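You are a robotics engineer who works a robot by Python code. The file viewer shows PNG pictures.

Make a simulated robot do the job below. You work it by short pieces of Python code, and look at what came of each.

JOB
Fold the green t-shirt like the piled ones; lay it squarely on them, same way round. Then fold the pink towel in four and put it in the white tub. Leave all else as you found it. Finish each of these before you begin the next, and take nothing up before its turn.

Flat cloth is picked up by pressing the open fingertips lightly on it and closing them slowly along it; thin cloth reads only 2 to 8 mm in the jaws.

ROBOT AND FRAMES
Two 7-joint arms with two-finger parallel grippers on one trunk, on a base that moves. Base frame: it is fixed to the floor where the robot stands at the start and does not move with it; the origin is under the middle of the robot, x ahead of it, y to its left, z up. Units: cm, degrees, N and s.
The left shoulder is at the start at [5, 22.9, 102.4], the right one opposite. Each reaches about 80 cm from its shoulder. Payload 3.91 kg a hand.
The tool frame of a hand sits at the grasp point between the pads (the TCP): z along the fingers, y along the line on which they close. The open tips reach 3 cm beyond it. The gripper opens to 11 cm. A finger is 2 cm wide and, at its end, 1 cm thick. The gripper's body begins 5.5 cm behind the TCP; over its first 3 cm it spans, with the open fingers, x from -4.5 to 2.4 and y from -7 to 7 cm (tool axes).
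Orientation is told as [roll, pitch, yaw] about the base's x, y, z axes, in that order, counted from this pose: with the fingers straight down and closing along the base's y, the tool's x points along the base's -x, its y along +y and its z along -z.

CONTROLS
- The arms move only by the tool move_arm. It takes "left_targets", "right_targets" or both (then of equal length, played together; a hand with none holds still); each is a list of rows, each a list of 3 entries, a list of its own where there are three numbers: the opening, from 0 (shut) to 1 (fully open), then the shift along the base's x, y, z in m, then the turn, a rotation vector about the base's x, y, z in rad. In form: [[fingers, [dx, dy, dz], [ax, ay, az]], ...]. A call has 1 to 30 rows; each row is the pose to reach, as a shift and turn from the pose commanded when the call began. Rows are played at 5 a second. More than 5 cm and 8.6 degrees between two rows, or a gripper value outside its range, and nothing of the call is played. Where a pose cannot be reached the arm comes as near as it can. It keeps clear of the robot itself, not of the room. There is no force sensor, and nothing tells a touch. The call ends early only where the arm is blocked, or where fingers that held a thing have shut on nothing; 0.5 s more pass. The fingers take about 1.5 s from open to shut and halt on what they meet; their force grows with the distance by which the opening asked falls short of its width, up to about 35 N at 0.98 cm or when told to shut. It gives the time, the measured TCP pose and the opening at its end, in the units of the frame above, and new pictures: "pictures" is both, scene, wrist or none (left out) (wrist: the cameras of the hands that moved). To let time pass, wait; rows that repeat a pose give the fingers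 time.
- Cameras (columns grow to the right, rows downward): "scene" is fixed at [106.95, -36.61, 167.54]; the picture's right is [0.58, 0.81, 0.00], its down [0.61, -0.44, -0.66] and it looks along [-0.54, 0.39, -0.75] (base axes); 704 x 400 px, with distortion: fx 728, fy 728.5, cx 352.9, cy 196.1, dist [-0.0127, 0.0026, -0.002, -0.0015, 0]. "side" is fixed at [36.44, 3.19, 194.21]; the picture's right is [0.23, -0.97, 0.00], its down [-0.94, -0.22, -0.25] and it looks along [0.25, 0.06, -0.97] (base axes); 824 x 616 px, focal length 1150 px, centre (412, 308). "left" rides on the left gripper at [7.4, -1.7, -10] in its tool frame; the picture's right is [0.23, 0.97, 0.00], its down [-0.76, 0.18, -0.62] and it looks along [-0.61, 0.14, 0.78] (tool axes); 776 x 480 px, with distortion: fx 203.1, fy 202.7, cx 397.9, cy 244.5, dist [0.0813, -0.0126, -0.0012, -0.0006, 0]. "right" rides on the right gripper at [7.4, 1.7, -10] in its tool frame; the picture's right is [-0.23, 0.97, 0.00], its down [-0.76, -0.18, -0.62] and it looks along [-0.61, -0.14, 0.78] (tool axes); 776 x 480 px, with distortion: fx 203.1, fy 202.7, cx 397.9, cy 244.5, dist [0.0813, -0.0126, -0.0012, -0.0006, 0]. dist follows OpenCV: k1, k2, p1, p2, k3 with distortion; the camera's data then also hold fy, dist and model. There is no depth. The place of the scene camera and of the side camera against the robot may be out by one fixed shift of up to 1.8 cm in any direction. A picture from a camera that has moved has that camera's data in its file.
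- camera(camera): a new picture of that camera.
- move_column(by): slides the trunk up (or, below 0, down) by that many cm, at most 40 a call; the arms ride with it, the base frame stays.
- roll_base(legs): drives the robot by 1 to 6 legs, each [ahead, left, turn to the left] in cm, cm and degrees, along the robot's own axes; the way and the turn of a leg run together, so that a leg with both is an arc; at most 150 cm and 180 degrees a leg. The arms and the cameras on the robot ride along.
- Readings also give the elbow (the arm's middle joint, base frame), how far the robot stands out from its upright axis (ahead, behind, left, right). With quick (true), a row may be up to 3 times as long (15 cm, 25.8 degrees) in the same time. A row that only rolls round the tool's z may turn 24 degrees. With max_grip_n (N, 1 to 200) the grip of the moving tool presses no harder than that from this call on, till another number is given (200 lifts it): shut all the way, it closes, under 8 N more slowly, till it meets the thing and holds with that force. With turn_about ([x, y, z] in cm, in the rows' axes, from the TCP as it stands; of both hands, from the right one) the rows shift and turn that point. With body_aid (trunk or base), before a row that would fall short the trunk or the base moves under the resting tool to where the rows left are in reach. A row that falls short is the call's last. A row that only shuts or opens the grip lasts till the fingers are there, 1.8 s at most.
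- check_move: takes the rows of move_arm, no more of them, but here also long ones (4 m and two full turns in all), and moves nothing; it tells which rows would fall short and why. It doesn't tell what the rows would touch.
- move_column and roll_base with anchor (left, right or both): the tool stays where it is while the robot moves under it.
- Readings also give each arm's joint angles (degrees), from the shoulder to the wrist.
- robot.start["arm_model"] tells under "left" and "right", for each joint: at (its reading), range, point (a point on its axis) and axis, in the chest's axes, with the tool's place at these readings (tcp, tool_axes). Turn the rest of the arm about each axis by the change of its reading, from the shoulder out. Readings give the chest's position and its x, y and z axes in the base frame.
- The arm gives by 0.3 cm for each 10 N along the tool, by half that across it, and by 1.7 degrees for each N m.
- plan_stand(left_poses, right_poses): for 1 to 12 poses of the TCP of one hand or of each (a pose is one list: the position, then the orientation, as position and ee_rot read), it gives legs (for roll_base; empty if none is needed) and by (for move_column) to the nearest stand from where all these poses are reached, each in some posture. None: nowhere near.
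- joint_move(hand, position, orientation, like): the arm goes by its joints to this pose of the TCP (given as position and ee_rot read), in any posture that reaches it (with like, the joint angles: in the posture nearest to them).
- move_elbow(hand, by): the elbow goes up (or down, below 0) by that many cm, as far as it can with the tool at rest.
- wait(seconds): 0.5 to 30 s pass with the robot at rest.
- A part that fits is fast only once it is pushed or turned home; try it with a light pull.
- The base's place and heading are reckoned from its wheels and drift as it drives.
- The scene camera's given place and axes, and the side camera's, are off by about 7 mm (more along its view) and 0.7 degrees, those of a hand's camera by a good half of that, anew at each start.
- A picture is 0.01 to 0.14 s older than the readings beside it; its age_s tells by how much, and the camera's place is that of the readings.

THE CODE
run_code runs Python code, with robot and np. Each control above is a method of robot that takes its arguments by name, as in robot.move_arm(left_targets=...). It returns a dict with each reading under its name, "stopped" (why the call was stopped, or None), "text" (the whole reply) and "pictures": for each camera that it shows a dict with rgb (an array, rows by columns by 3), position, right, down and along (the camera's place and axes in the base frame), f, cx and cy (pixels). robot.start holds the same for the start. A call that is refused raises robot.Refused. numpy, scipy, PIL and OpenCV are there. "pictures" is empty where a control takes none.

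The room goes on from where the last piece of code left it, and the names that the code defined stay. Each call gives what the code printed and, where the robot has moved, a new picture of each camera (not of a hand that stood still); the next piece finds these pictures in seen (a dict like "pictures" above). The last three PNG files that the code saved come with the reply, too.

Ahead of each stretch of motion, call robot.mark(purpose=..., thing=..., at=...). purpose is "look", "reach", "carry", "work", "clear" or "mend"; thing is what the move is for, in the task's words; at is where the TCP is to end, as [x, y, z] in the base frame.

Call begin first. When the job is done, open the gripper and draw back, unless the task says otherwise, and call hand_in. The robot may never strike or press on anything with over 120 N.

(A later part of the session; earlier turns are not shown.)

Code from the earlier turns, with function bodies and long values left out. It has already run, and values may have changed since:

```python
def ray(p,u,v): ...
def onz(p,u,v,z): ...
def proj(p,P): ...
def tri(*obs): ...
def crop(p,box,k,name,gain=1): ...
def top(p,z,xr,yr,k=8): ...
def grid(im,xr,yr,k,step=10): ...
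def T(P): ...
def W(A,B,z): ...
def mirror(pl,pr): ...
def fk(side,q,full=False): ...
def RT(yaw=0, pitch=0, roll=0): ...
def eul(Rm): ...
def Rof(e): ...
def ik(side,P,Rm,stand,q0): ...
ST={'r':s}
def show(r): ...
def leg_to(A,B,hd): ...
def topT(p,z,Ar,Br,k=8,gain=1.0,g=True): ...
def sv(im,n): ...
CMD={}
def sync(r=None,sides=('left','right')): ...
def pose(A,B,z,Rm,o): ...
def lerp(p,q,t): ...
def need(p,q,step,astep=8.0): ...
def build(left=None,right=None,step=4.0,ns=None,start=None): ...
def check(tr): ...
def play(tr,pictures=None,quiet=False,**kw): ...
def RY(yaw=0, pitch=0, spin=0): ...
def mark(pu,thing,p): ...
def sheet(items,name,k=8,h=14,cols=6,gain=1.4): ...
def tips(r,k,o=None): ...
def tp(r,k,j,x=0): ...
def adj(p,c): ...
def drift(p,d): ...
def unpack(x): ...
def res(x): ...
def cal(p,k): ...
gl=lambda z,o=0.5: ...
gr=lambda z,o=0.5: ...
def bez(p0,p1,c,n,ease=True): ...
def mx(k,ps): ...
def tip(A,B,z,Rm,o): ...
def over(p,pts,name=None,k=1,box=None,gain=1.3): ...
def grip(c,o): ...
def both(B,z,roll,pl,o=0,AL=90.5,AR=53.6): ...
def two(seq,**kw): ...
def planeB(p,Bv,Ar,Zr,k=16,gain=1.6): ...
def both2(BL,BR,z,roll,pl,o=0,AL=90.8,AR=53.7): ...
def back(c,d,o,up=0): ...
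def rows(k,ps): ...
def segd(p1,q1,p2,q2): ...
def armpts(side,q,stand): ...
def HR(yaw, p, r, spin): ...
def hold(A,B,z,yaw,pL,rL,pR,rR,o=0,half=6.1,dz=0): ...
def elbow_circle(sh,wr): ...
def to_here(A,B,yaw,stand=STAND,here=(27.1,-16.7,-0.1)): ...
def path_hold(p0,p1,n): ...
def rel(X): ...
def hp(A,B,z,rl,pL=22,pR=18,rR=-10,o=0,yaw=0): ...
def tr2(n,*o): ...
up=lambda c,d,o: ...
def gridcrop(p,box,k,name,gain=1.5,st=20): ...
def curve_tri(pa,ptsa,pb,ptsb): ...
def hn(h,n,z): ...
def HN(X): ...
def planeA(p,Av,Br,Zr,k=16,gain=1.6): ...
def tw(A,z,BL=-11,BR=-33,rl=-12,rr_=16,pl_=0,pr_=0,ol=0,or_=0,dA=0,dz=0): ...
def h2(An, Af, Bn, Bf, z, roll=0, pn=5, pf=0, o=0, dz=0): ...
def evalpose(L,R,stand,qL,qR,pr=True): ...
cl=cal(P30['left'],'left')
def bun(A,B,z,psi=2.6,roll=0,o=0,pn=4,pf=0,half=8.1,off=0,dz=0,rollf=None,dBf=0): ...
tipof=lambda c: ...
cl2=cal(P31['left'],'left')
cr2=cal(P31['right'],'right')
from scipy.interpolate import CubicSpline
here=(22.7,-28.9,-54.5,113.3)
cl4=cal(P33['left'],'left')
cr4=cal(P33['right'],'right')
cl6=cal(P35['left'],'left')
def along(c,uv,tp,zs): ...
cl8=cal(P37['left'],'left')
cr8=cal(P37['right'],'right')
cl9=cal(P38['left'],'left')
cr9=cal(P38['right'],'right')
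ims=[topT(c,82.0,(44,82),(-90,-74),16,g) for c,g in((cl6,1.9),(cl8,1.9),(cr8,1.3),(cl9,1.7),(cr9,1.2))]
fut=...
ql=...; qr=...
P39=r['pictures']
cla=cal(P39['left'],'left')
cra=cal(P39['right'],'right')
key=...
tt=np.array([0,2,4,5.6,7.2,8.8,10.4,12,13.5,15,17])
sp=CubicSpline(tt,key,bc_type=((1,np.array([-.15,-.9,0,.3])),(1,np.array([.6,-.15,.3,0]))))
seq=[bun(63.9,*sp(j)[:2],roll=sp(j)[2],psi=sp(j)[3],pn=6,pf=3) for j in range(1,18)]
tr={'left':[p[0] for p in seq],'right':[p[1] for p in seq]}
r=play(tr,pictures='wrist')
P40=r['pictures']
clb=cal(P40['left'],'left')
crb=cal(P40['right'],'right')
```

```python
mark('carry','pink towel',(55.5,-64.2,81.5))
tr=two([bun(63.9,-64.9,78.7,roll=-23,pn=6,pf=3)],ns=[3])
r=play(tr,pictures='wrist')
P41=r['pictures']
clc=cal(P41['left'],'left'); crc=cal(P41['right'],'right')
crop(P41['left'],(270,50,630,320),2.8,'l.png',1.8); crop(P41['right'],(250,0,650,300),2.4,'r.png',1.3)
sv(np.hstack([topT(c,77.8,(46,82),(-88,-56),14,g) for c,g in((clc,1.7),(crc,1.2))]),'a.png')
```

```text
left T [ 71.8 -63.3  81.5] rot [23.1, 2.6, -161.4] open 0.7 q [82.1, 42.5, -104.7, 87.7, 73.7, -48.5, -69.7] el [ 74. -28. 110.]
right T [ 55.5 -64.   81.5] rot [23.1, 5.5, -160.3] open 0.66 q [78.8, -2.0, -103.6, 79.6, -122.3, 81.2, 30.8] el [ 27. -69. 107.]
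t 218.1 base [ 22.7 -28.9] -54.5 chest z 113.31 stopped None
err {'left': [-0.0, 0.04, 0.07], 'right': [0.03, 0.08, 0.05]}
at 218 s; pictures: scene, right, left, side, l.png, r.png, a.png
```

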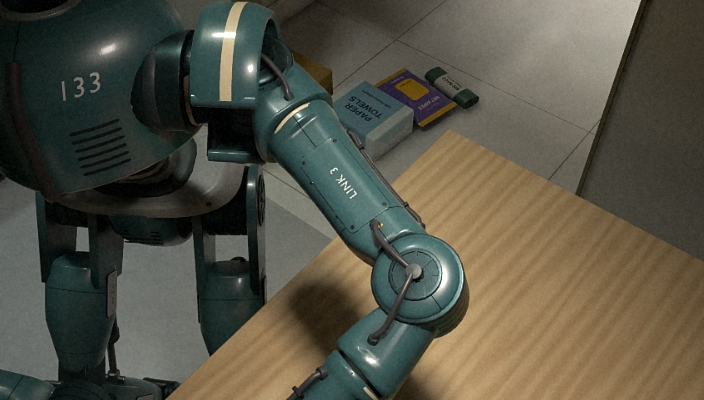

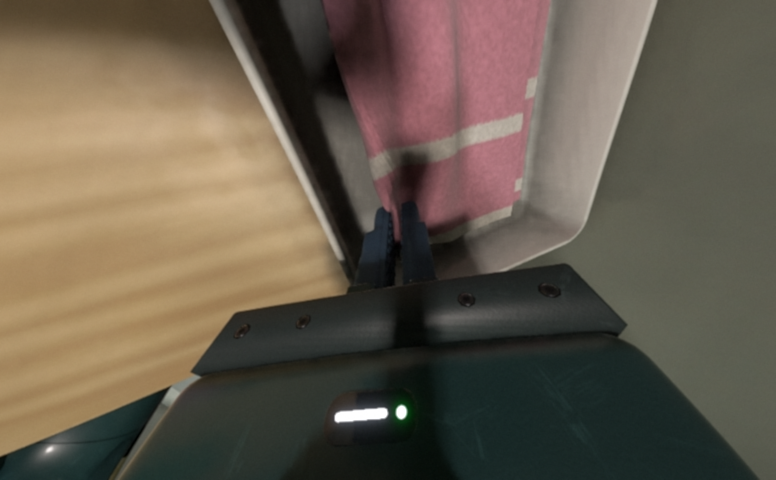

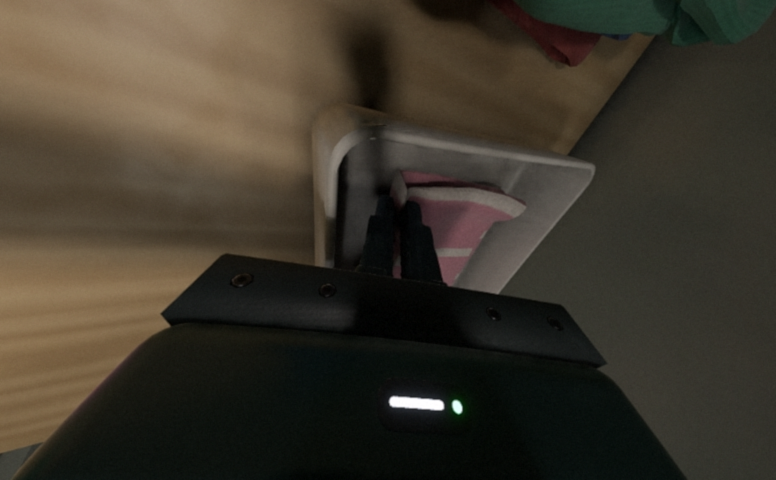

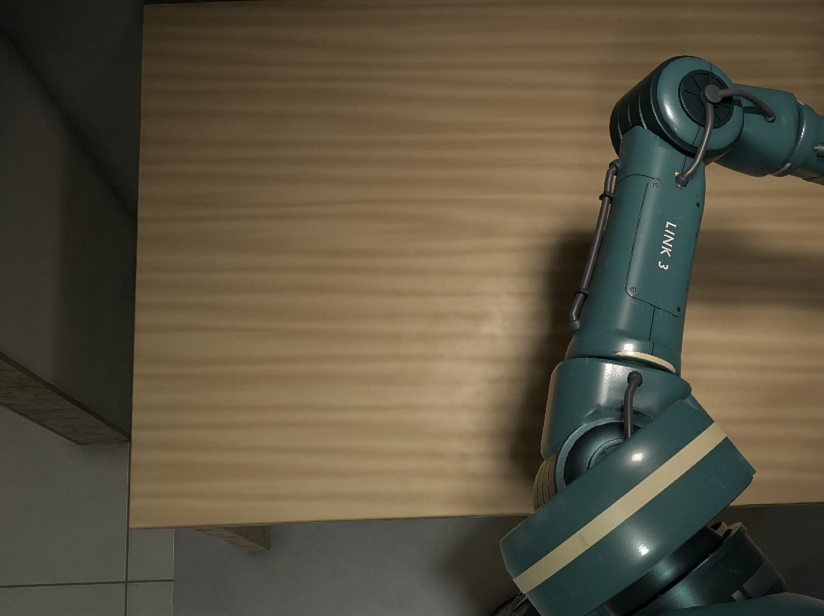

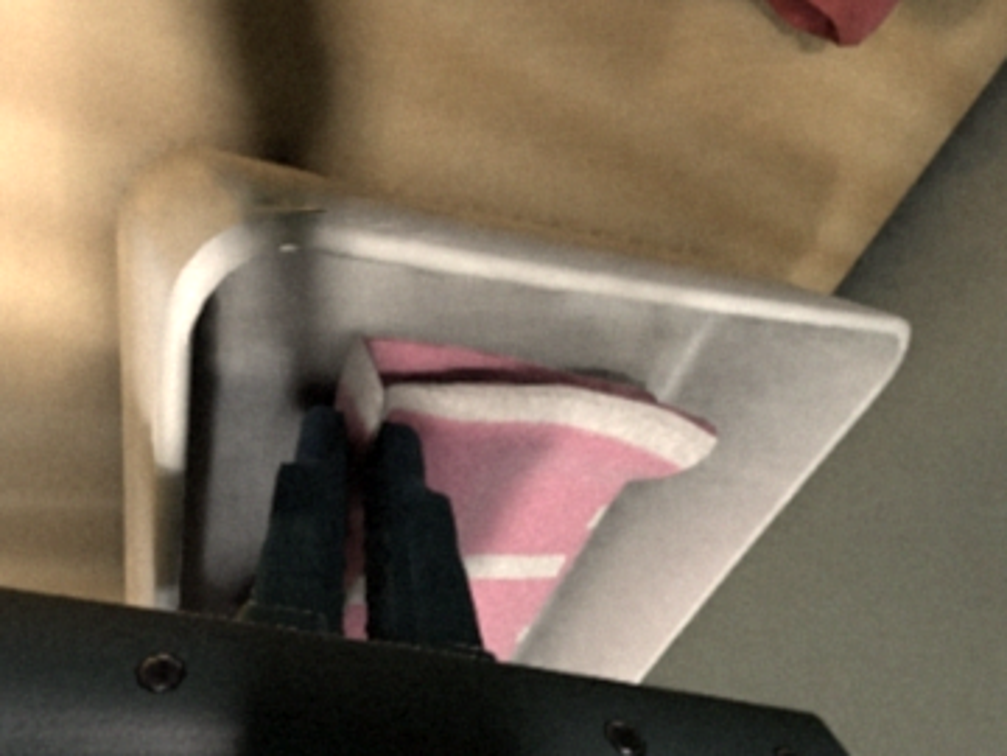

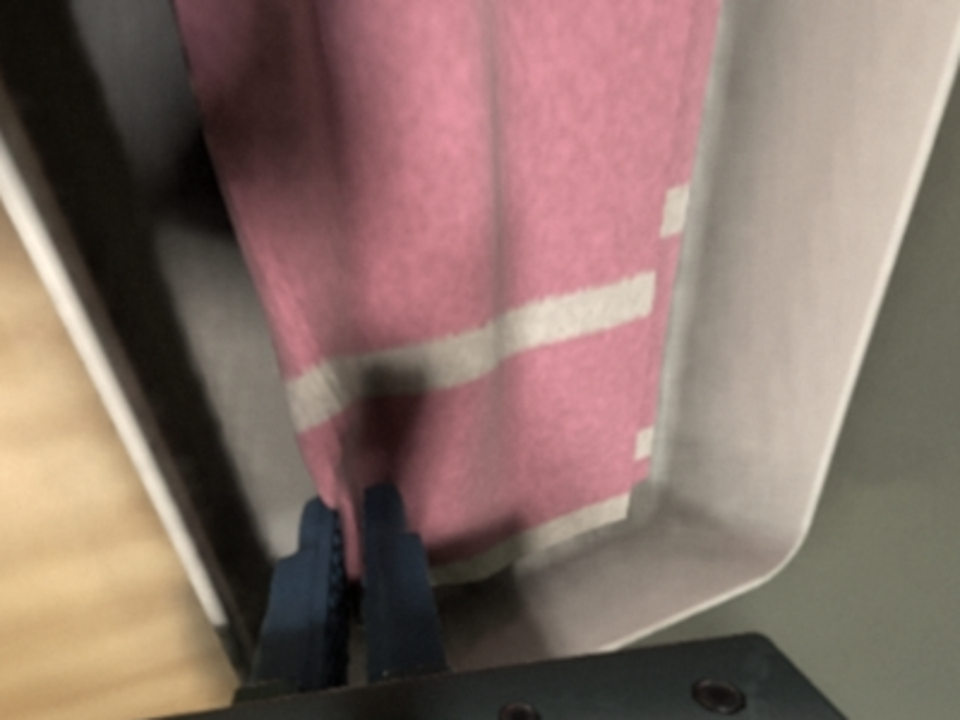

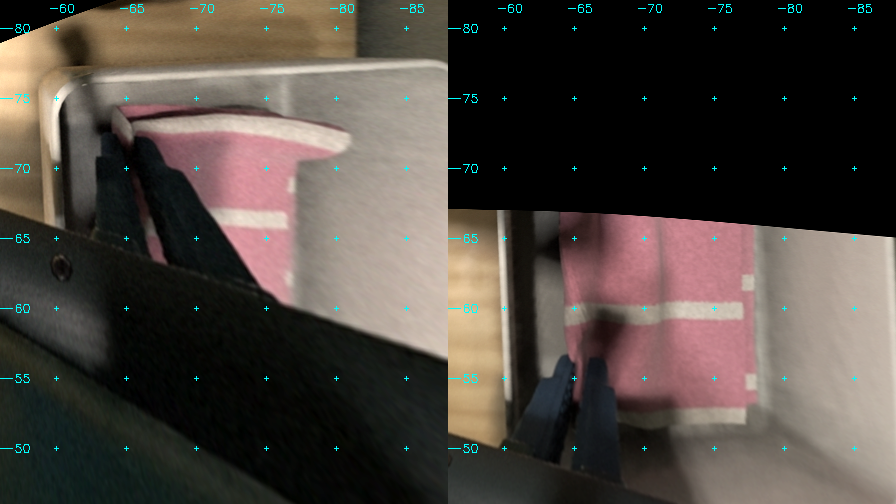

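```python
a=(grip(CMD['left'],0.17),grip(CMD['right'],0.17))
b=tuple(back(p,3.4,0.19) for p in a)
b=tuple((p[0]+np.array([0,0.2,0.1]),p[1],p[2]) for p in b)
c=bun(63.9,-61.6,86,roll=-20,pn=6,pf=3,o=0.35)
d=bun(62.5,-59.5,95,roll=-14,pn=6,pf=3,o=0.9)
mark('clear','pink towel',(54,-59,98))
tr=two([a,b,c,d],ns=[1,4,2,4])
r=play(tr,pictures='wrist')
P42=r['pictures']
cld=cal(P42['left'],'left'); crd=cal(P42['right'],'right')
crop(P42['left'],(300,30,620,290),3.2,'l.png',1.7); crop(P42['right'],(280,0,620,260),3,'r.png',1.2)
sv(np.hstack([topT(c,78.0,(46,82),(-86,-54),18,g) for c,g in((cld,1.6),(crd,1.15))]),'a.png')
```

```text
left T [ 70.4 -58.4  97.9] rot [14.1, 3.0, -161.7] open 9.94 q [101.4, 49.5, -99.8, 100.5, 89.7, -75.2, -71.2] el [ 75. -24. 117.]
right T [ 54.  -59.1  97.9] rot [14.3, 5.8, -161.1] open 9.94 q [91.5, 0.3, -86.4, 91.0, -103.6, 96.2, 31.7] el [ 27. -71. 114.]
t 225.8 base [ 22.7 -28.9] -54.5 chest z 113.36 stopped None
err {'left': [-0.02, 0.02, 0.0], 'right': [-0.02, 0.06, 0.03]}
at 226 s; pictures: scene, right, left, side, l.png, r.png, a.png
```

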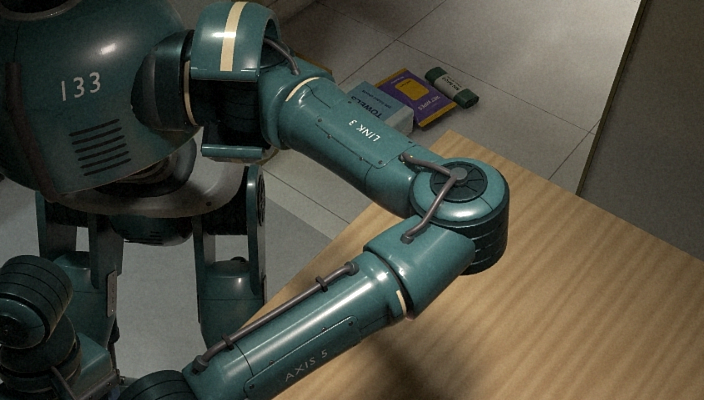

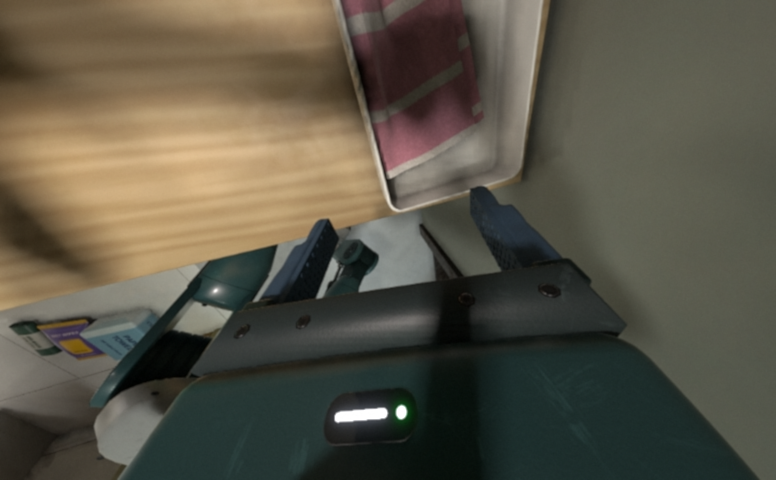

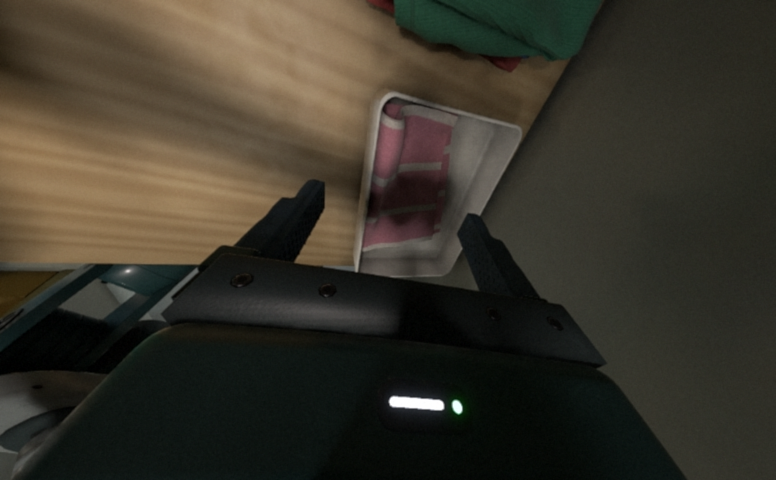

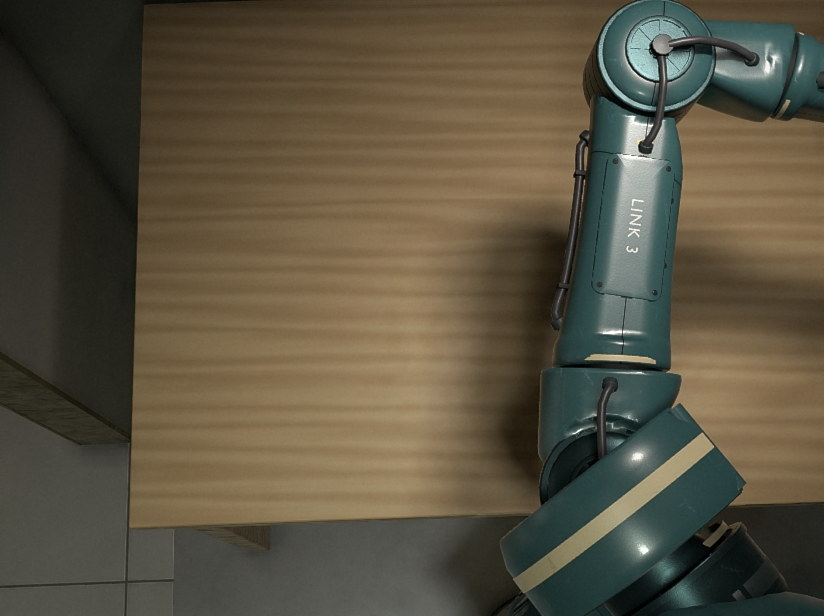

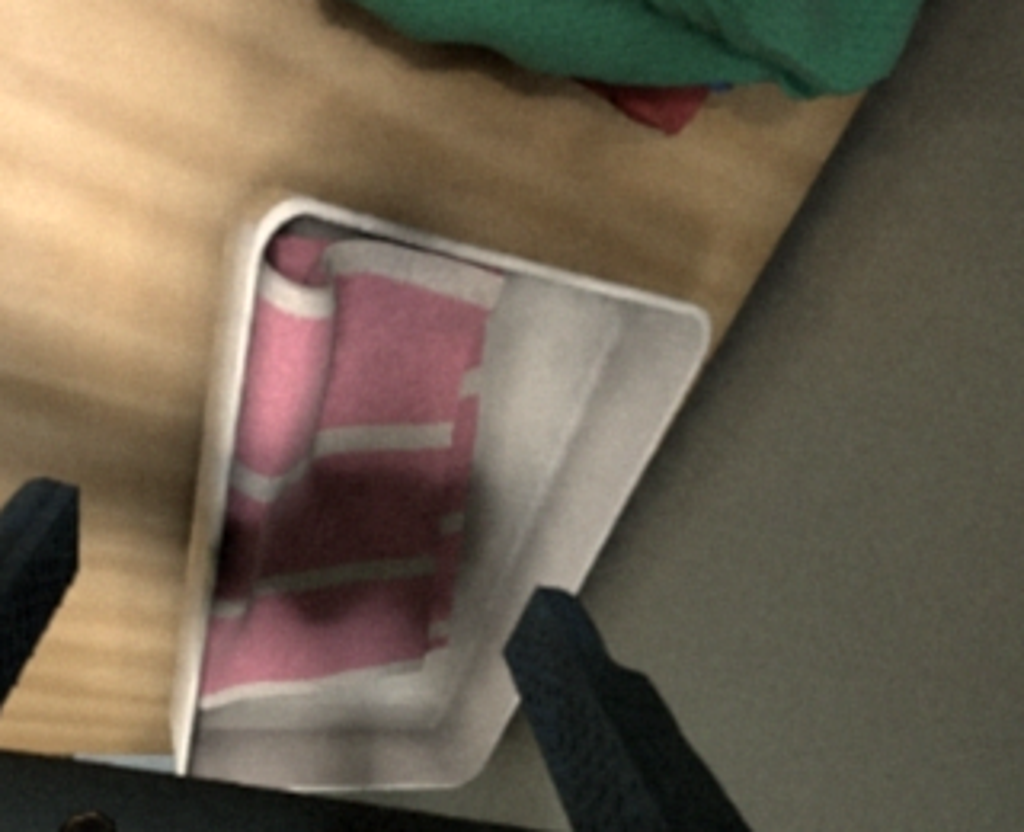

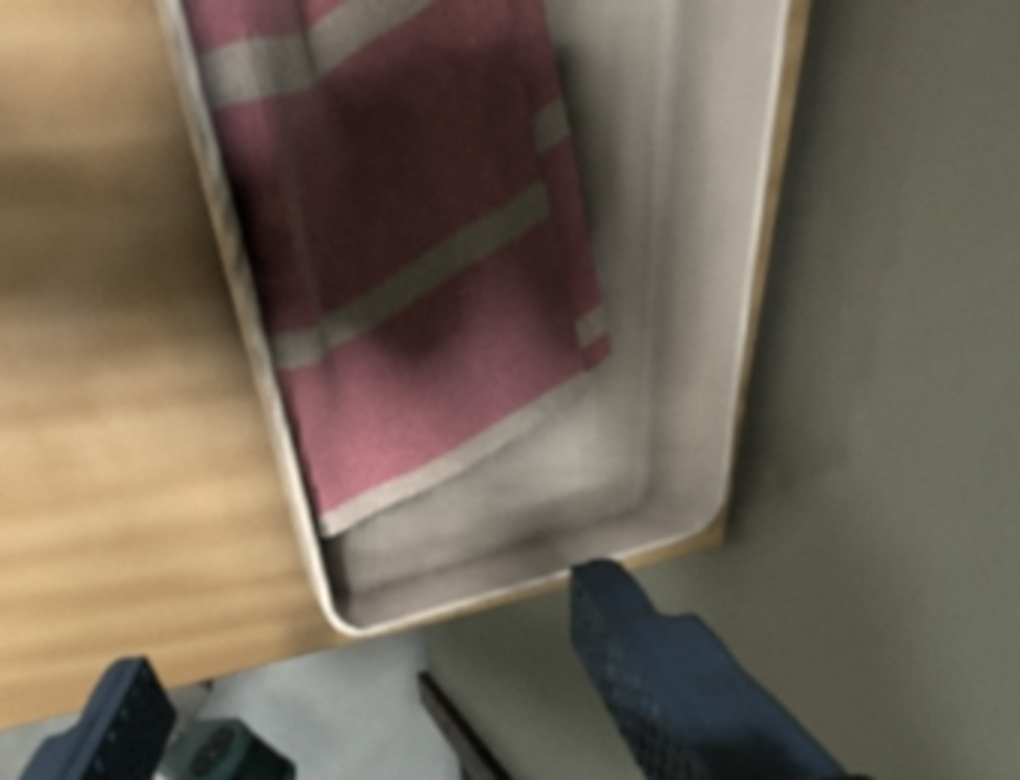

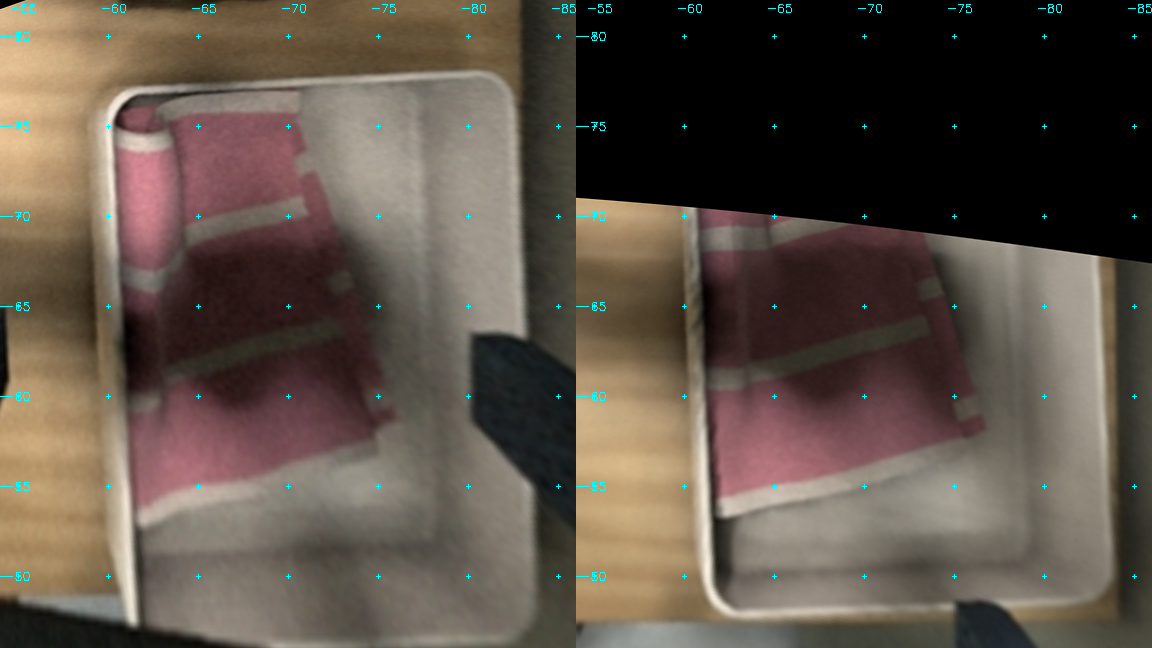

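```python
Lp=tip(71.0,-67.8,78.0,RT(-170,2,0),0.18)
Lh=up(Lp,2.2,0.18)
tr={'left':bez(CMD['left'],Lh,(70.8,-67.5,93),9)}
tr['left']+=[up(Lp,0.8,0.18),Lp]
print(mx('left',tr['left']))
mark('mend','pink towel',(71,-67.8,81))
r=play(tr,pictures='wrist')
P43={'left':r['pictures']['left'],'right':robot.camera(camera='right')['pictures']['right']}
cle=cal(P43['left'],'left'); cre=cal(P43['right'],'right')
crop(P43['left'],(180,20,620,320),2.4,'l.png',1.9); crop(P43['right'],(280,0,620,260),3,'r.png',1.2)
sv(np.hstack([topT(c,78.0,(46,82),(-86,-54),18,g) for c,g in((cle,1.7),(cre,1.15))]),'a.png')
```

```text
(np.float64(2.42), np.float64(2.1))
left T [ 70.9 -67.8  81.1] rot [0.4, 2.0, -154.9] open 2.03 q [83.1, 19.2, -105.4, 54.7, 92.8, -71.8, -79.0] el [ 68. -39. 109.]
right T [ 54.  -59.1  97.9] rot [14.3, 5.8, -161.1] open 9.94 q [91.5, 0.2, -86.5, 91.0, -103.7, 96.2, 31.7] el [ 27. -71. 114.]
t 228.4 base [ 22.7 -28.9] -54.5 chest z 113.34 stopped None
err {'left': [-0.02, -0.01, 0.13]}
at 228 s; pictures: scene, left, side, l.png, r.png, a.png
```

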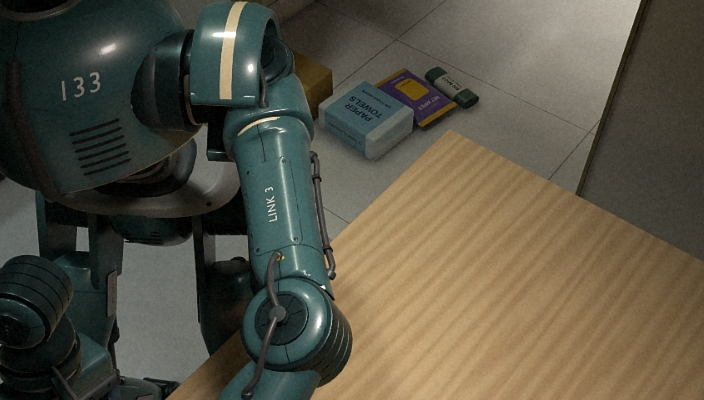

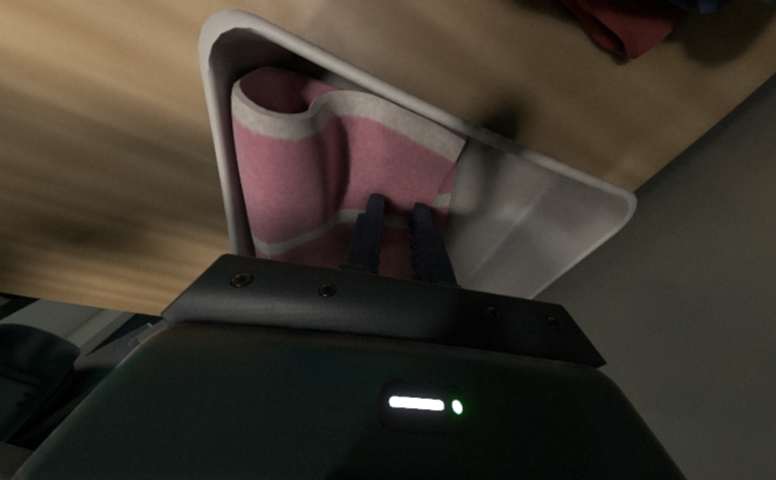

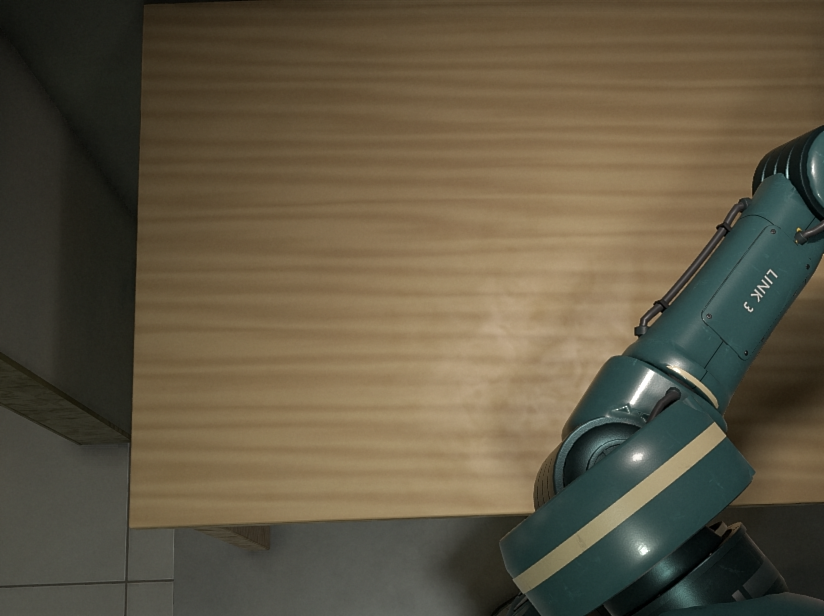

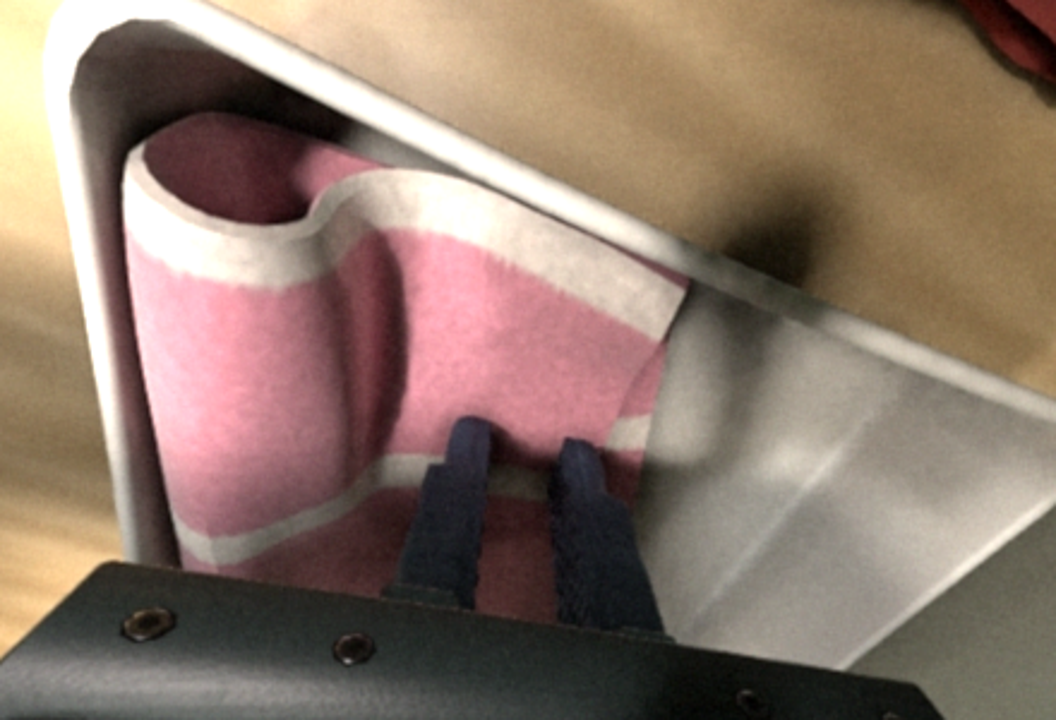

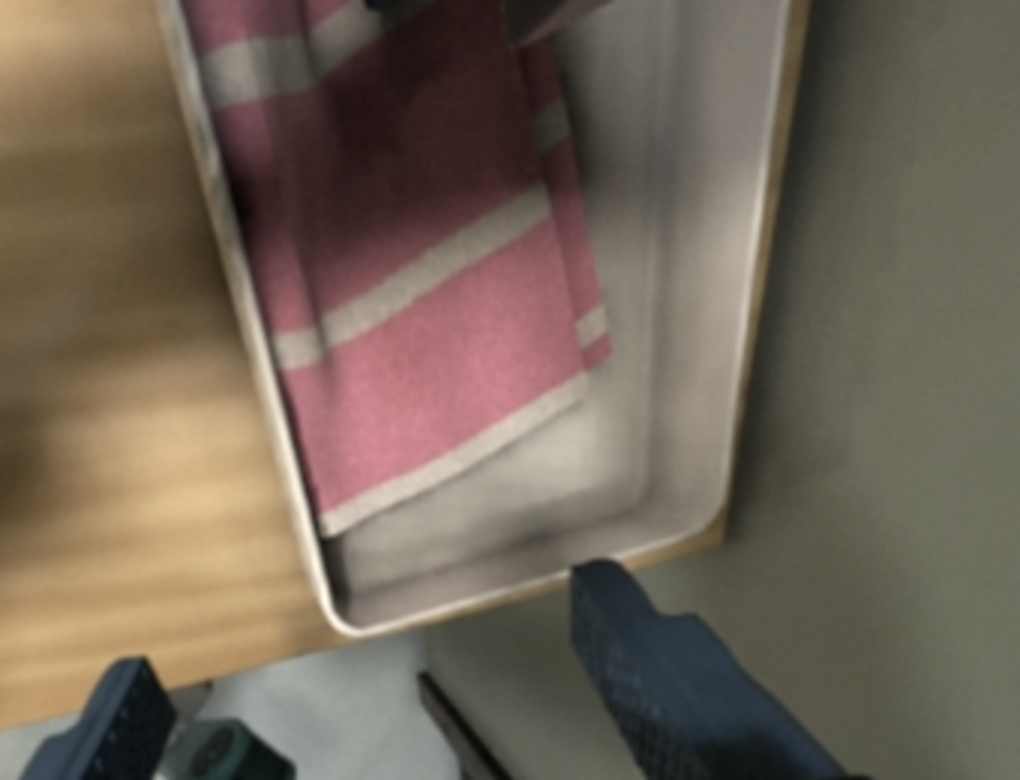

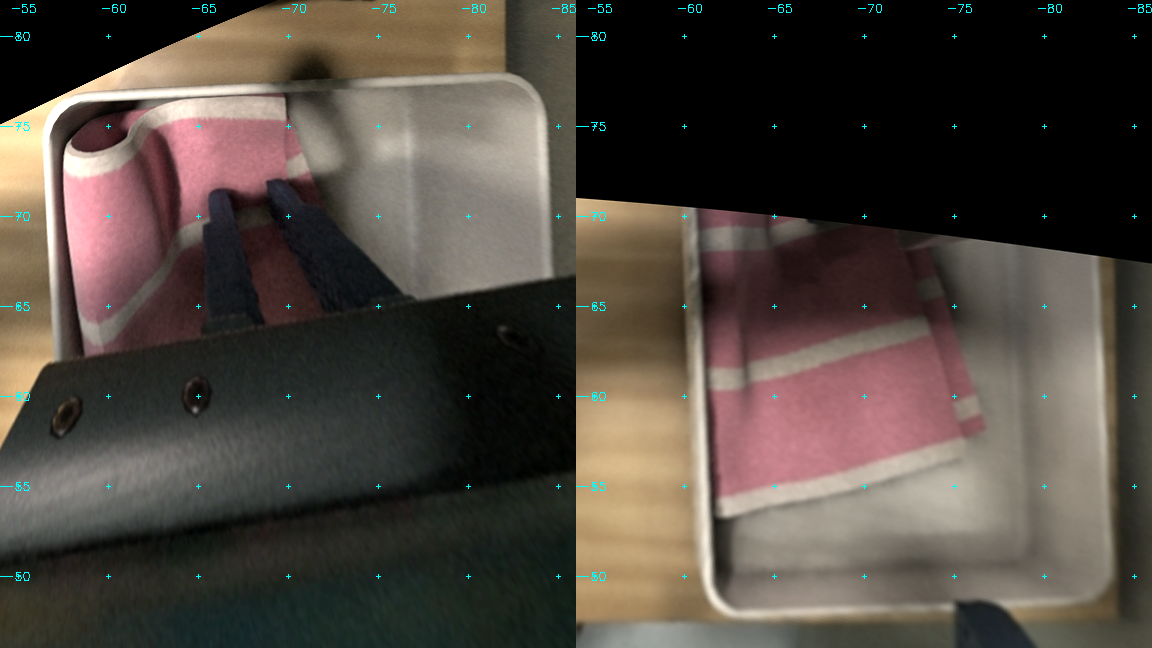

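```python
def dragp(deg,z,o=0.18):
    piv=np.array([53.3,-61.7]); a=np.radians(-deg); v=np.array([17.7,-6.1])
    p=piv+np.array([[np.cos(a),-np.sin(a)],[np.sin(a),np.cos(a)]])@v
    return tip(p[0],p[1],z,RT(-170-deg,2,0),o)
mark('mend','pink towel',(70.2,-69.6,80.9))
tr={'left':[dragp(0,77.85),dragp(2,77.85),dragp(4,77.85),dragp(6,77.85)]}
r=play(tr,pictures='wrist')
P44={'left':r['pictures']['left'],'right':robot.camera(camera='right')['pictures']['right']}
clf=cal(P44['left'],'left'); crf=cal(P44['right'],'right')
crop(P44['left'],(160,0,600,300),2.4,'l.png',1.9); crop(P44['right'],(280,0,620,260),3,'r.png',1.2)
sv(np.hstack([topT(c,78.0,(46,82),(-86,-54),18,g) for c,g in((clf,1.7),(crf,1.15))]),'a.png')
```

```text
left T [ 70.2 -69.6  81. ] rot [0.1, 2.1, -160.9] open 2.03 q [82.1, 14.8, -104.4, 48.5, 92.9, -72.7, -86.7] el [ 67. -41. 109.]
right T [ 54.  -59.1  97.9] rot [14.3, 5.8, -161.1] open 9.94 q [91.5, 0.2, -86.4, 91.0, -103.7, 96.2, 31.7] el [ 27. -71. 114.]
t 229.5 base [ 22.7 -28.9] -54.5 chest z 113.33 stopped None
err {'left': [0.05, 0.04, 0.12]}
at 230 s; pictures: scene, left, side, l.png, r.png, a.png
```

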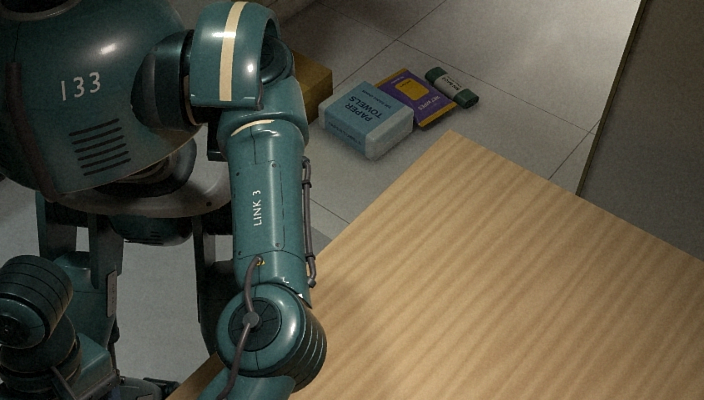

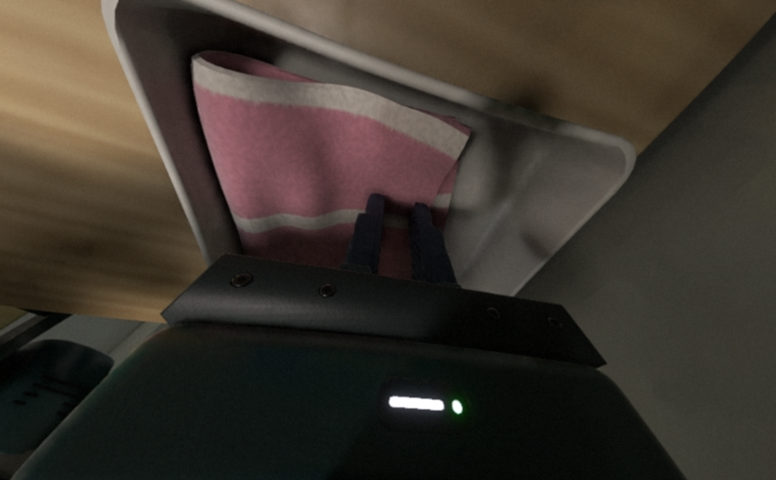

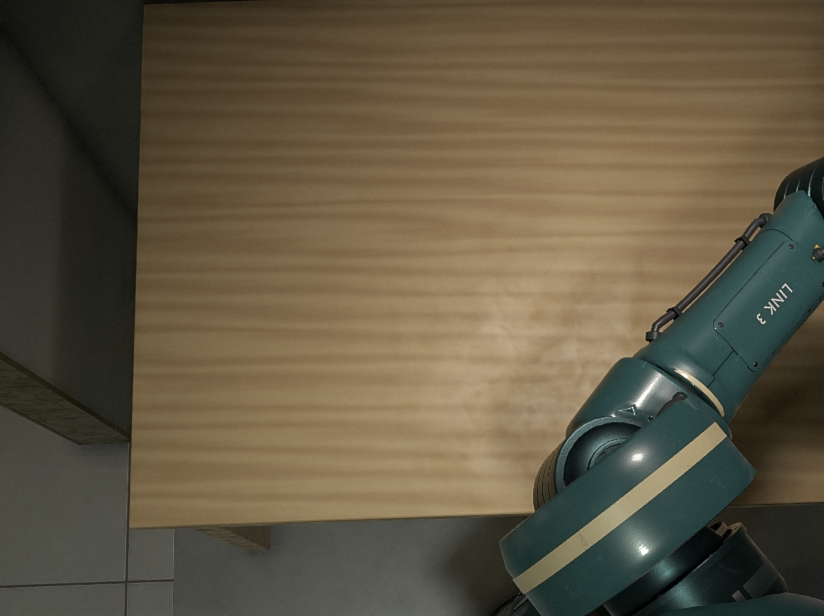

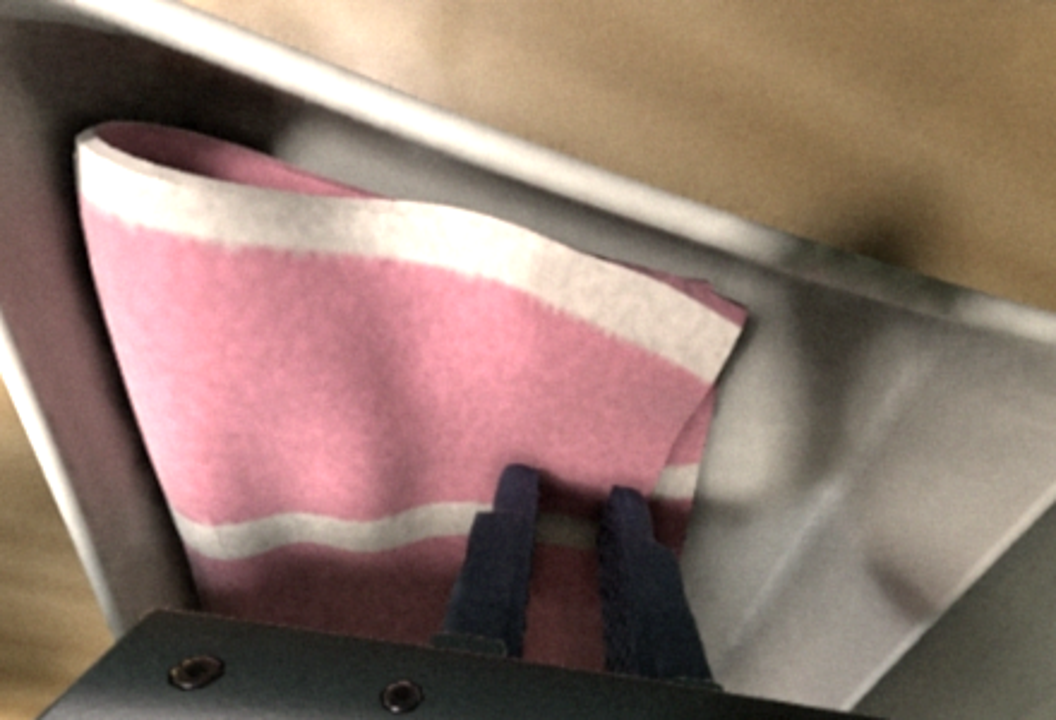

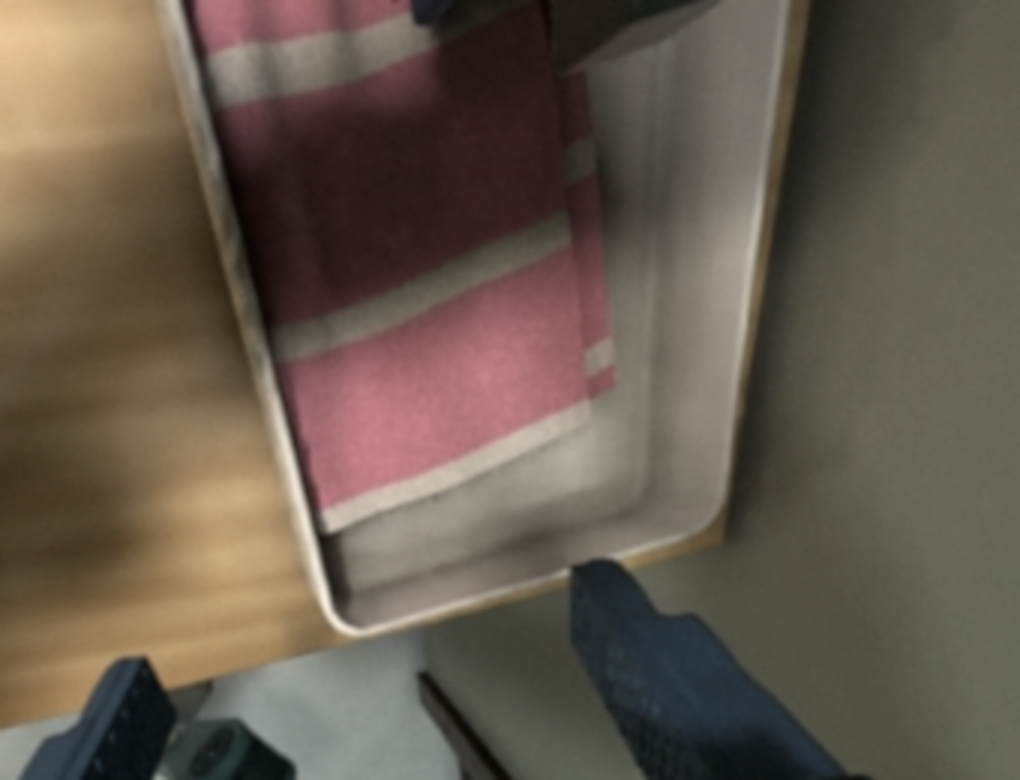

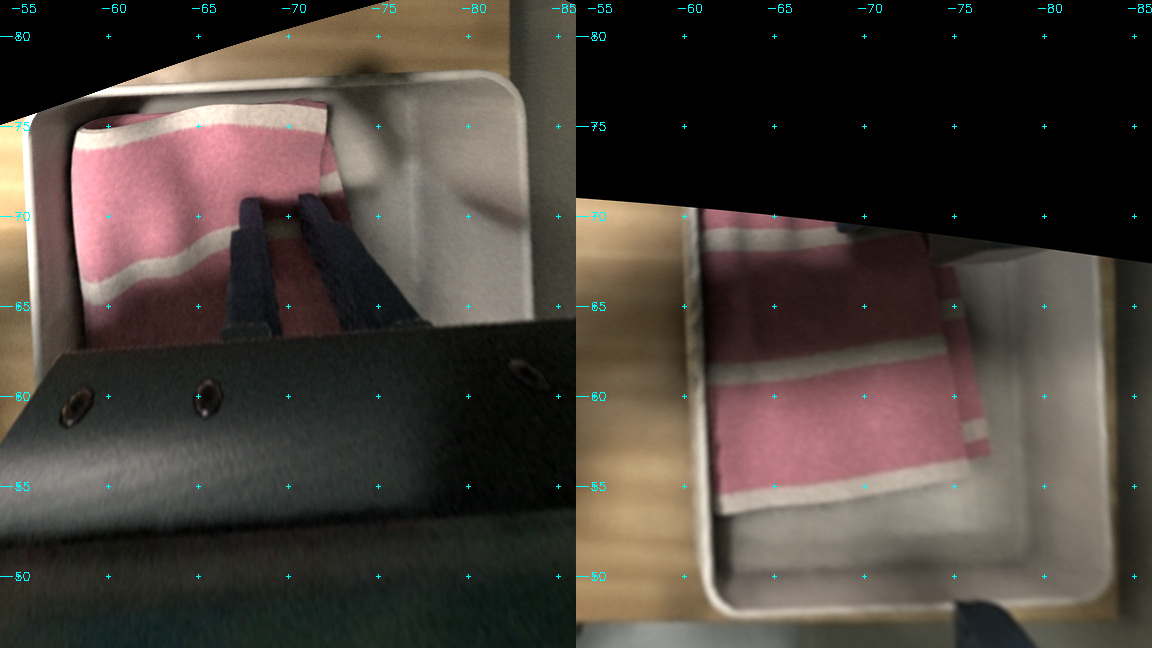

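```python
def dp2(deg,sh):
    p=dragp(deg,77.85); return (p[0]+np.array([-0.6,-0.7,0])*sh,p[1],p[2])
mark('mend','pink towel',(68.4,-72.6,80.9))
tr={'left':[dp2(6+8*t,t) for t in (0.15,0.35,0.55,0.75,0.9,1.0)]}
r=play(tr,pictures='wrist')
P45={'left':r['pictures']['left'],'right':robot.camera(camera='right')['pictures']['right']}
clg=cal(P45['left'],'left'); crg=cal(P45['right'],'right')
crop(P45['left'],(140,0,580,300),2.4,'l.png',1.9); crop(P45['right'],(280,0,620,260),3,'r.png',1.2)
sv(np.hstack([topT(c,78.0,(46,82),(-86,-54),18,g) for c,g in((clg,1.7),(crg,1.15))]),'a.png')
```

```text
left T [ 68.3 -72.5  81. ] rot [0.1, 2.1, -168.9] open 2.03 q [80.6, 6.8, -102.6, 37.5, 93.0, -74.0, -97.6] el [ 63. -44. 108.]
right T [ 54.  -59.1  97.9] rot [14.3, 5.8, -161.1] open 9.94 q [91.5, 0.2, -86.4, 91.0, -103.7, 96.2, 31.7] el [ 27. -71. 114.]
t 231.2 base [ 22.7 -28.9] -54.5 chest z 113.33 stopped None
err {'left': [0.05, 0.07, 0.12]}
at 231 s; pictures: scene, left, side, l.png, r.png, a.png
```

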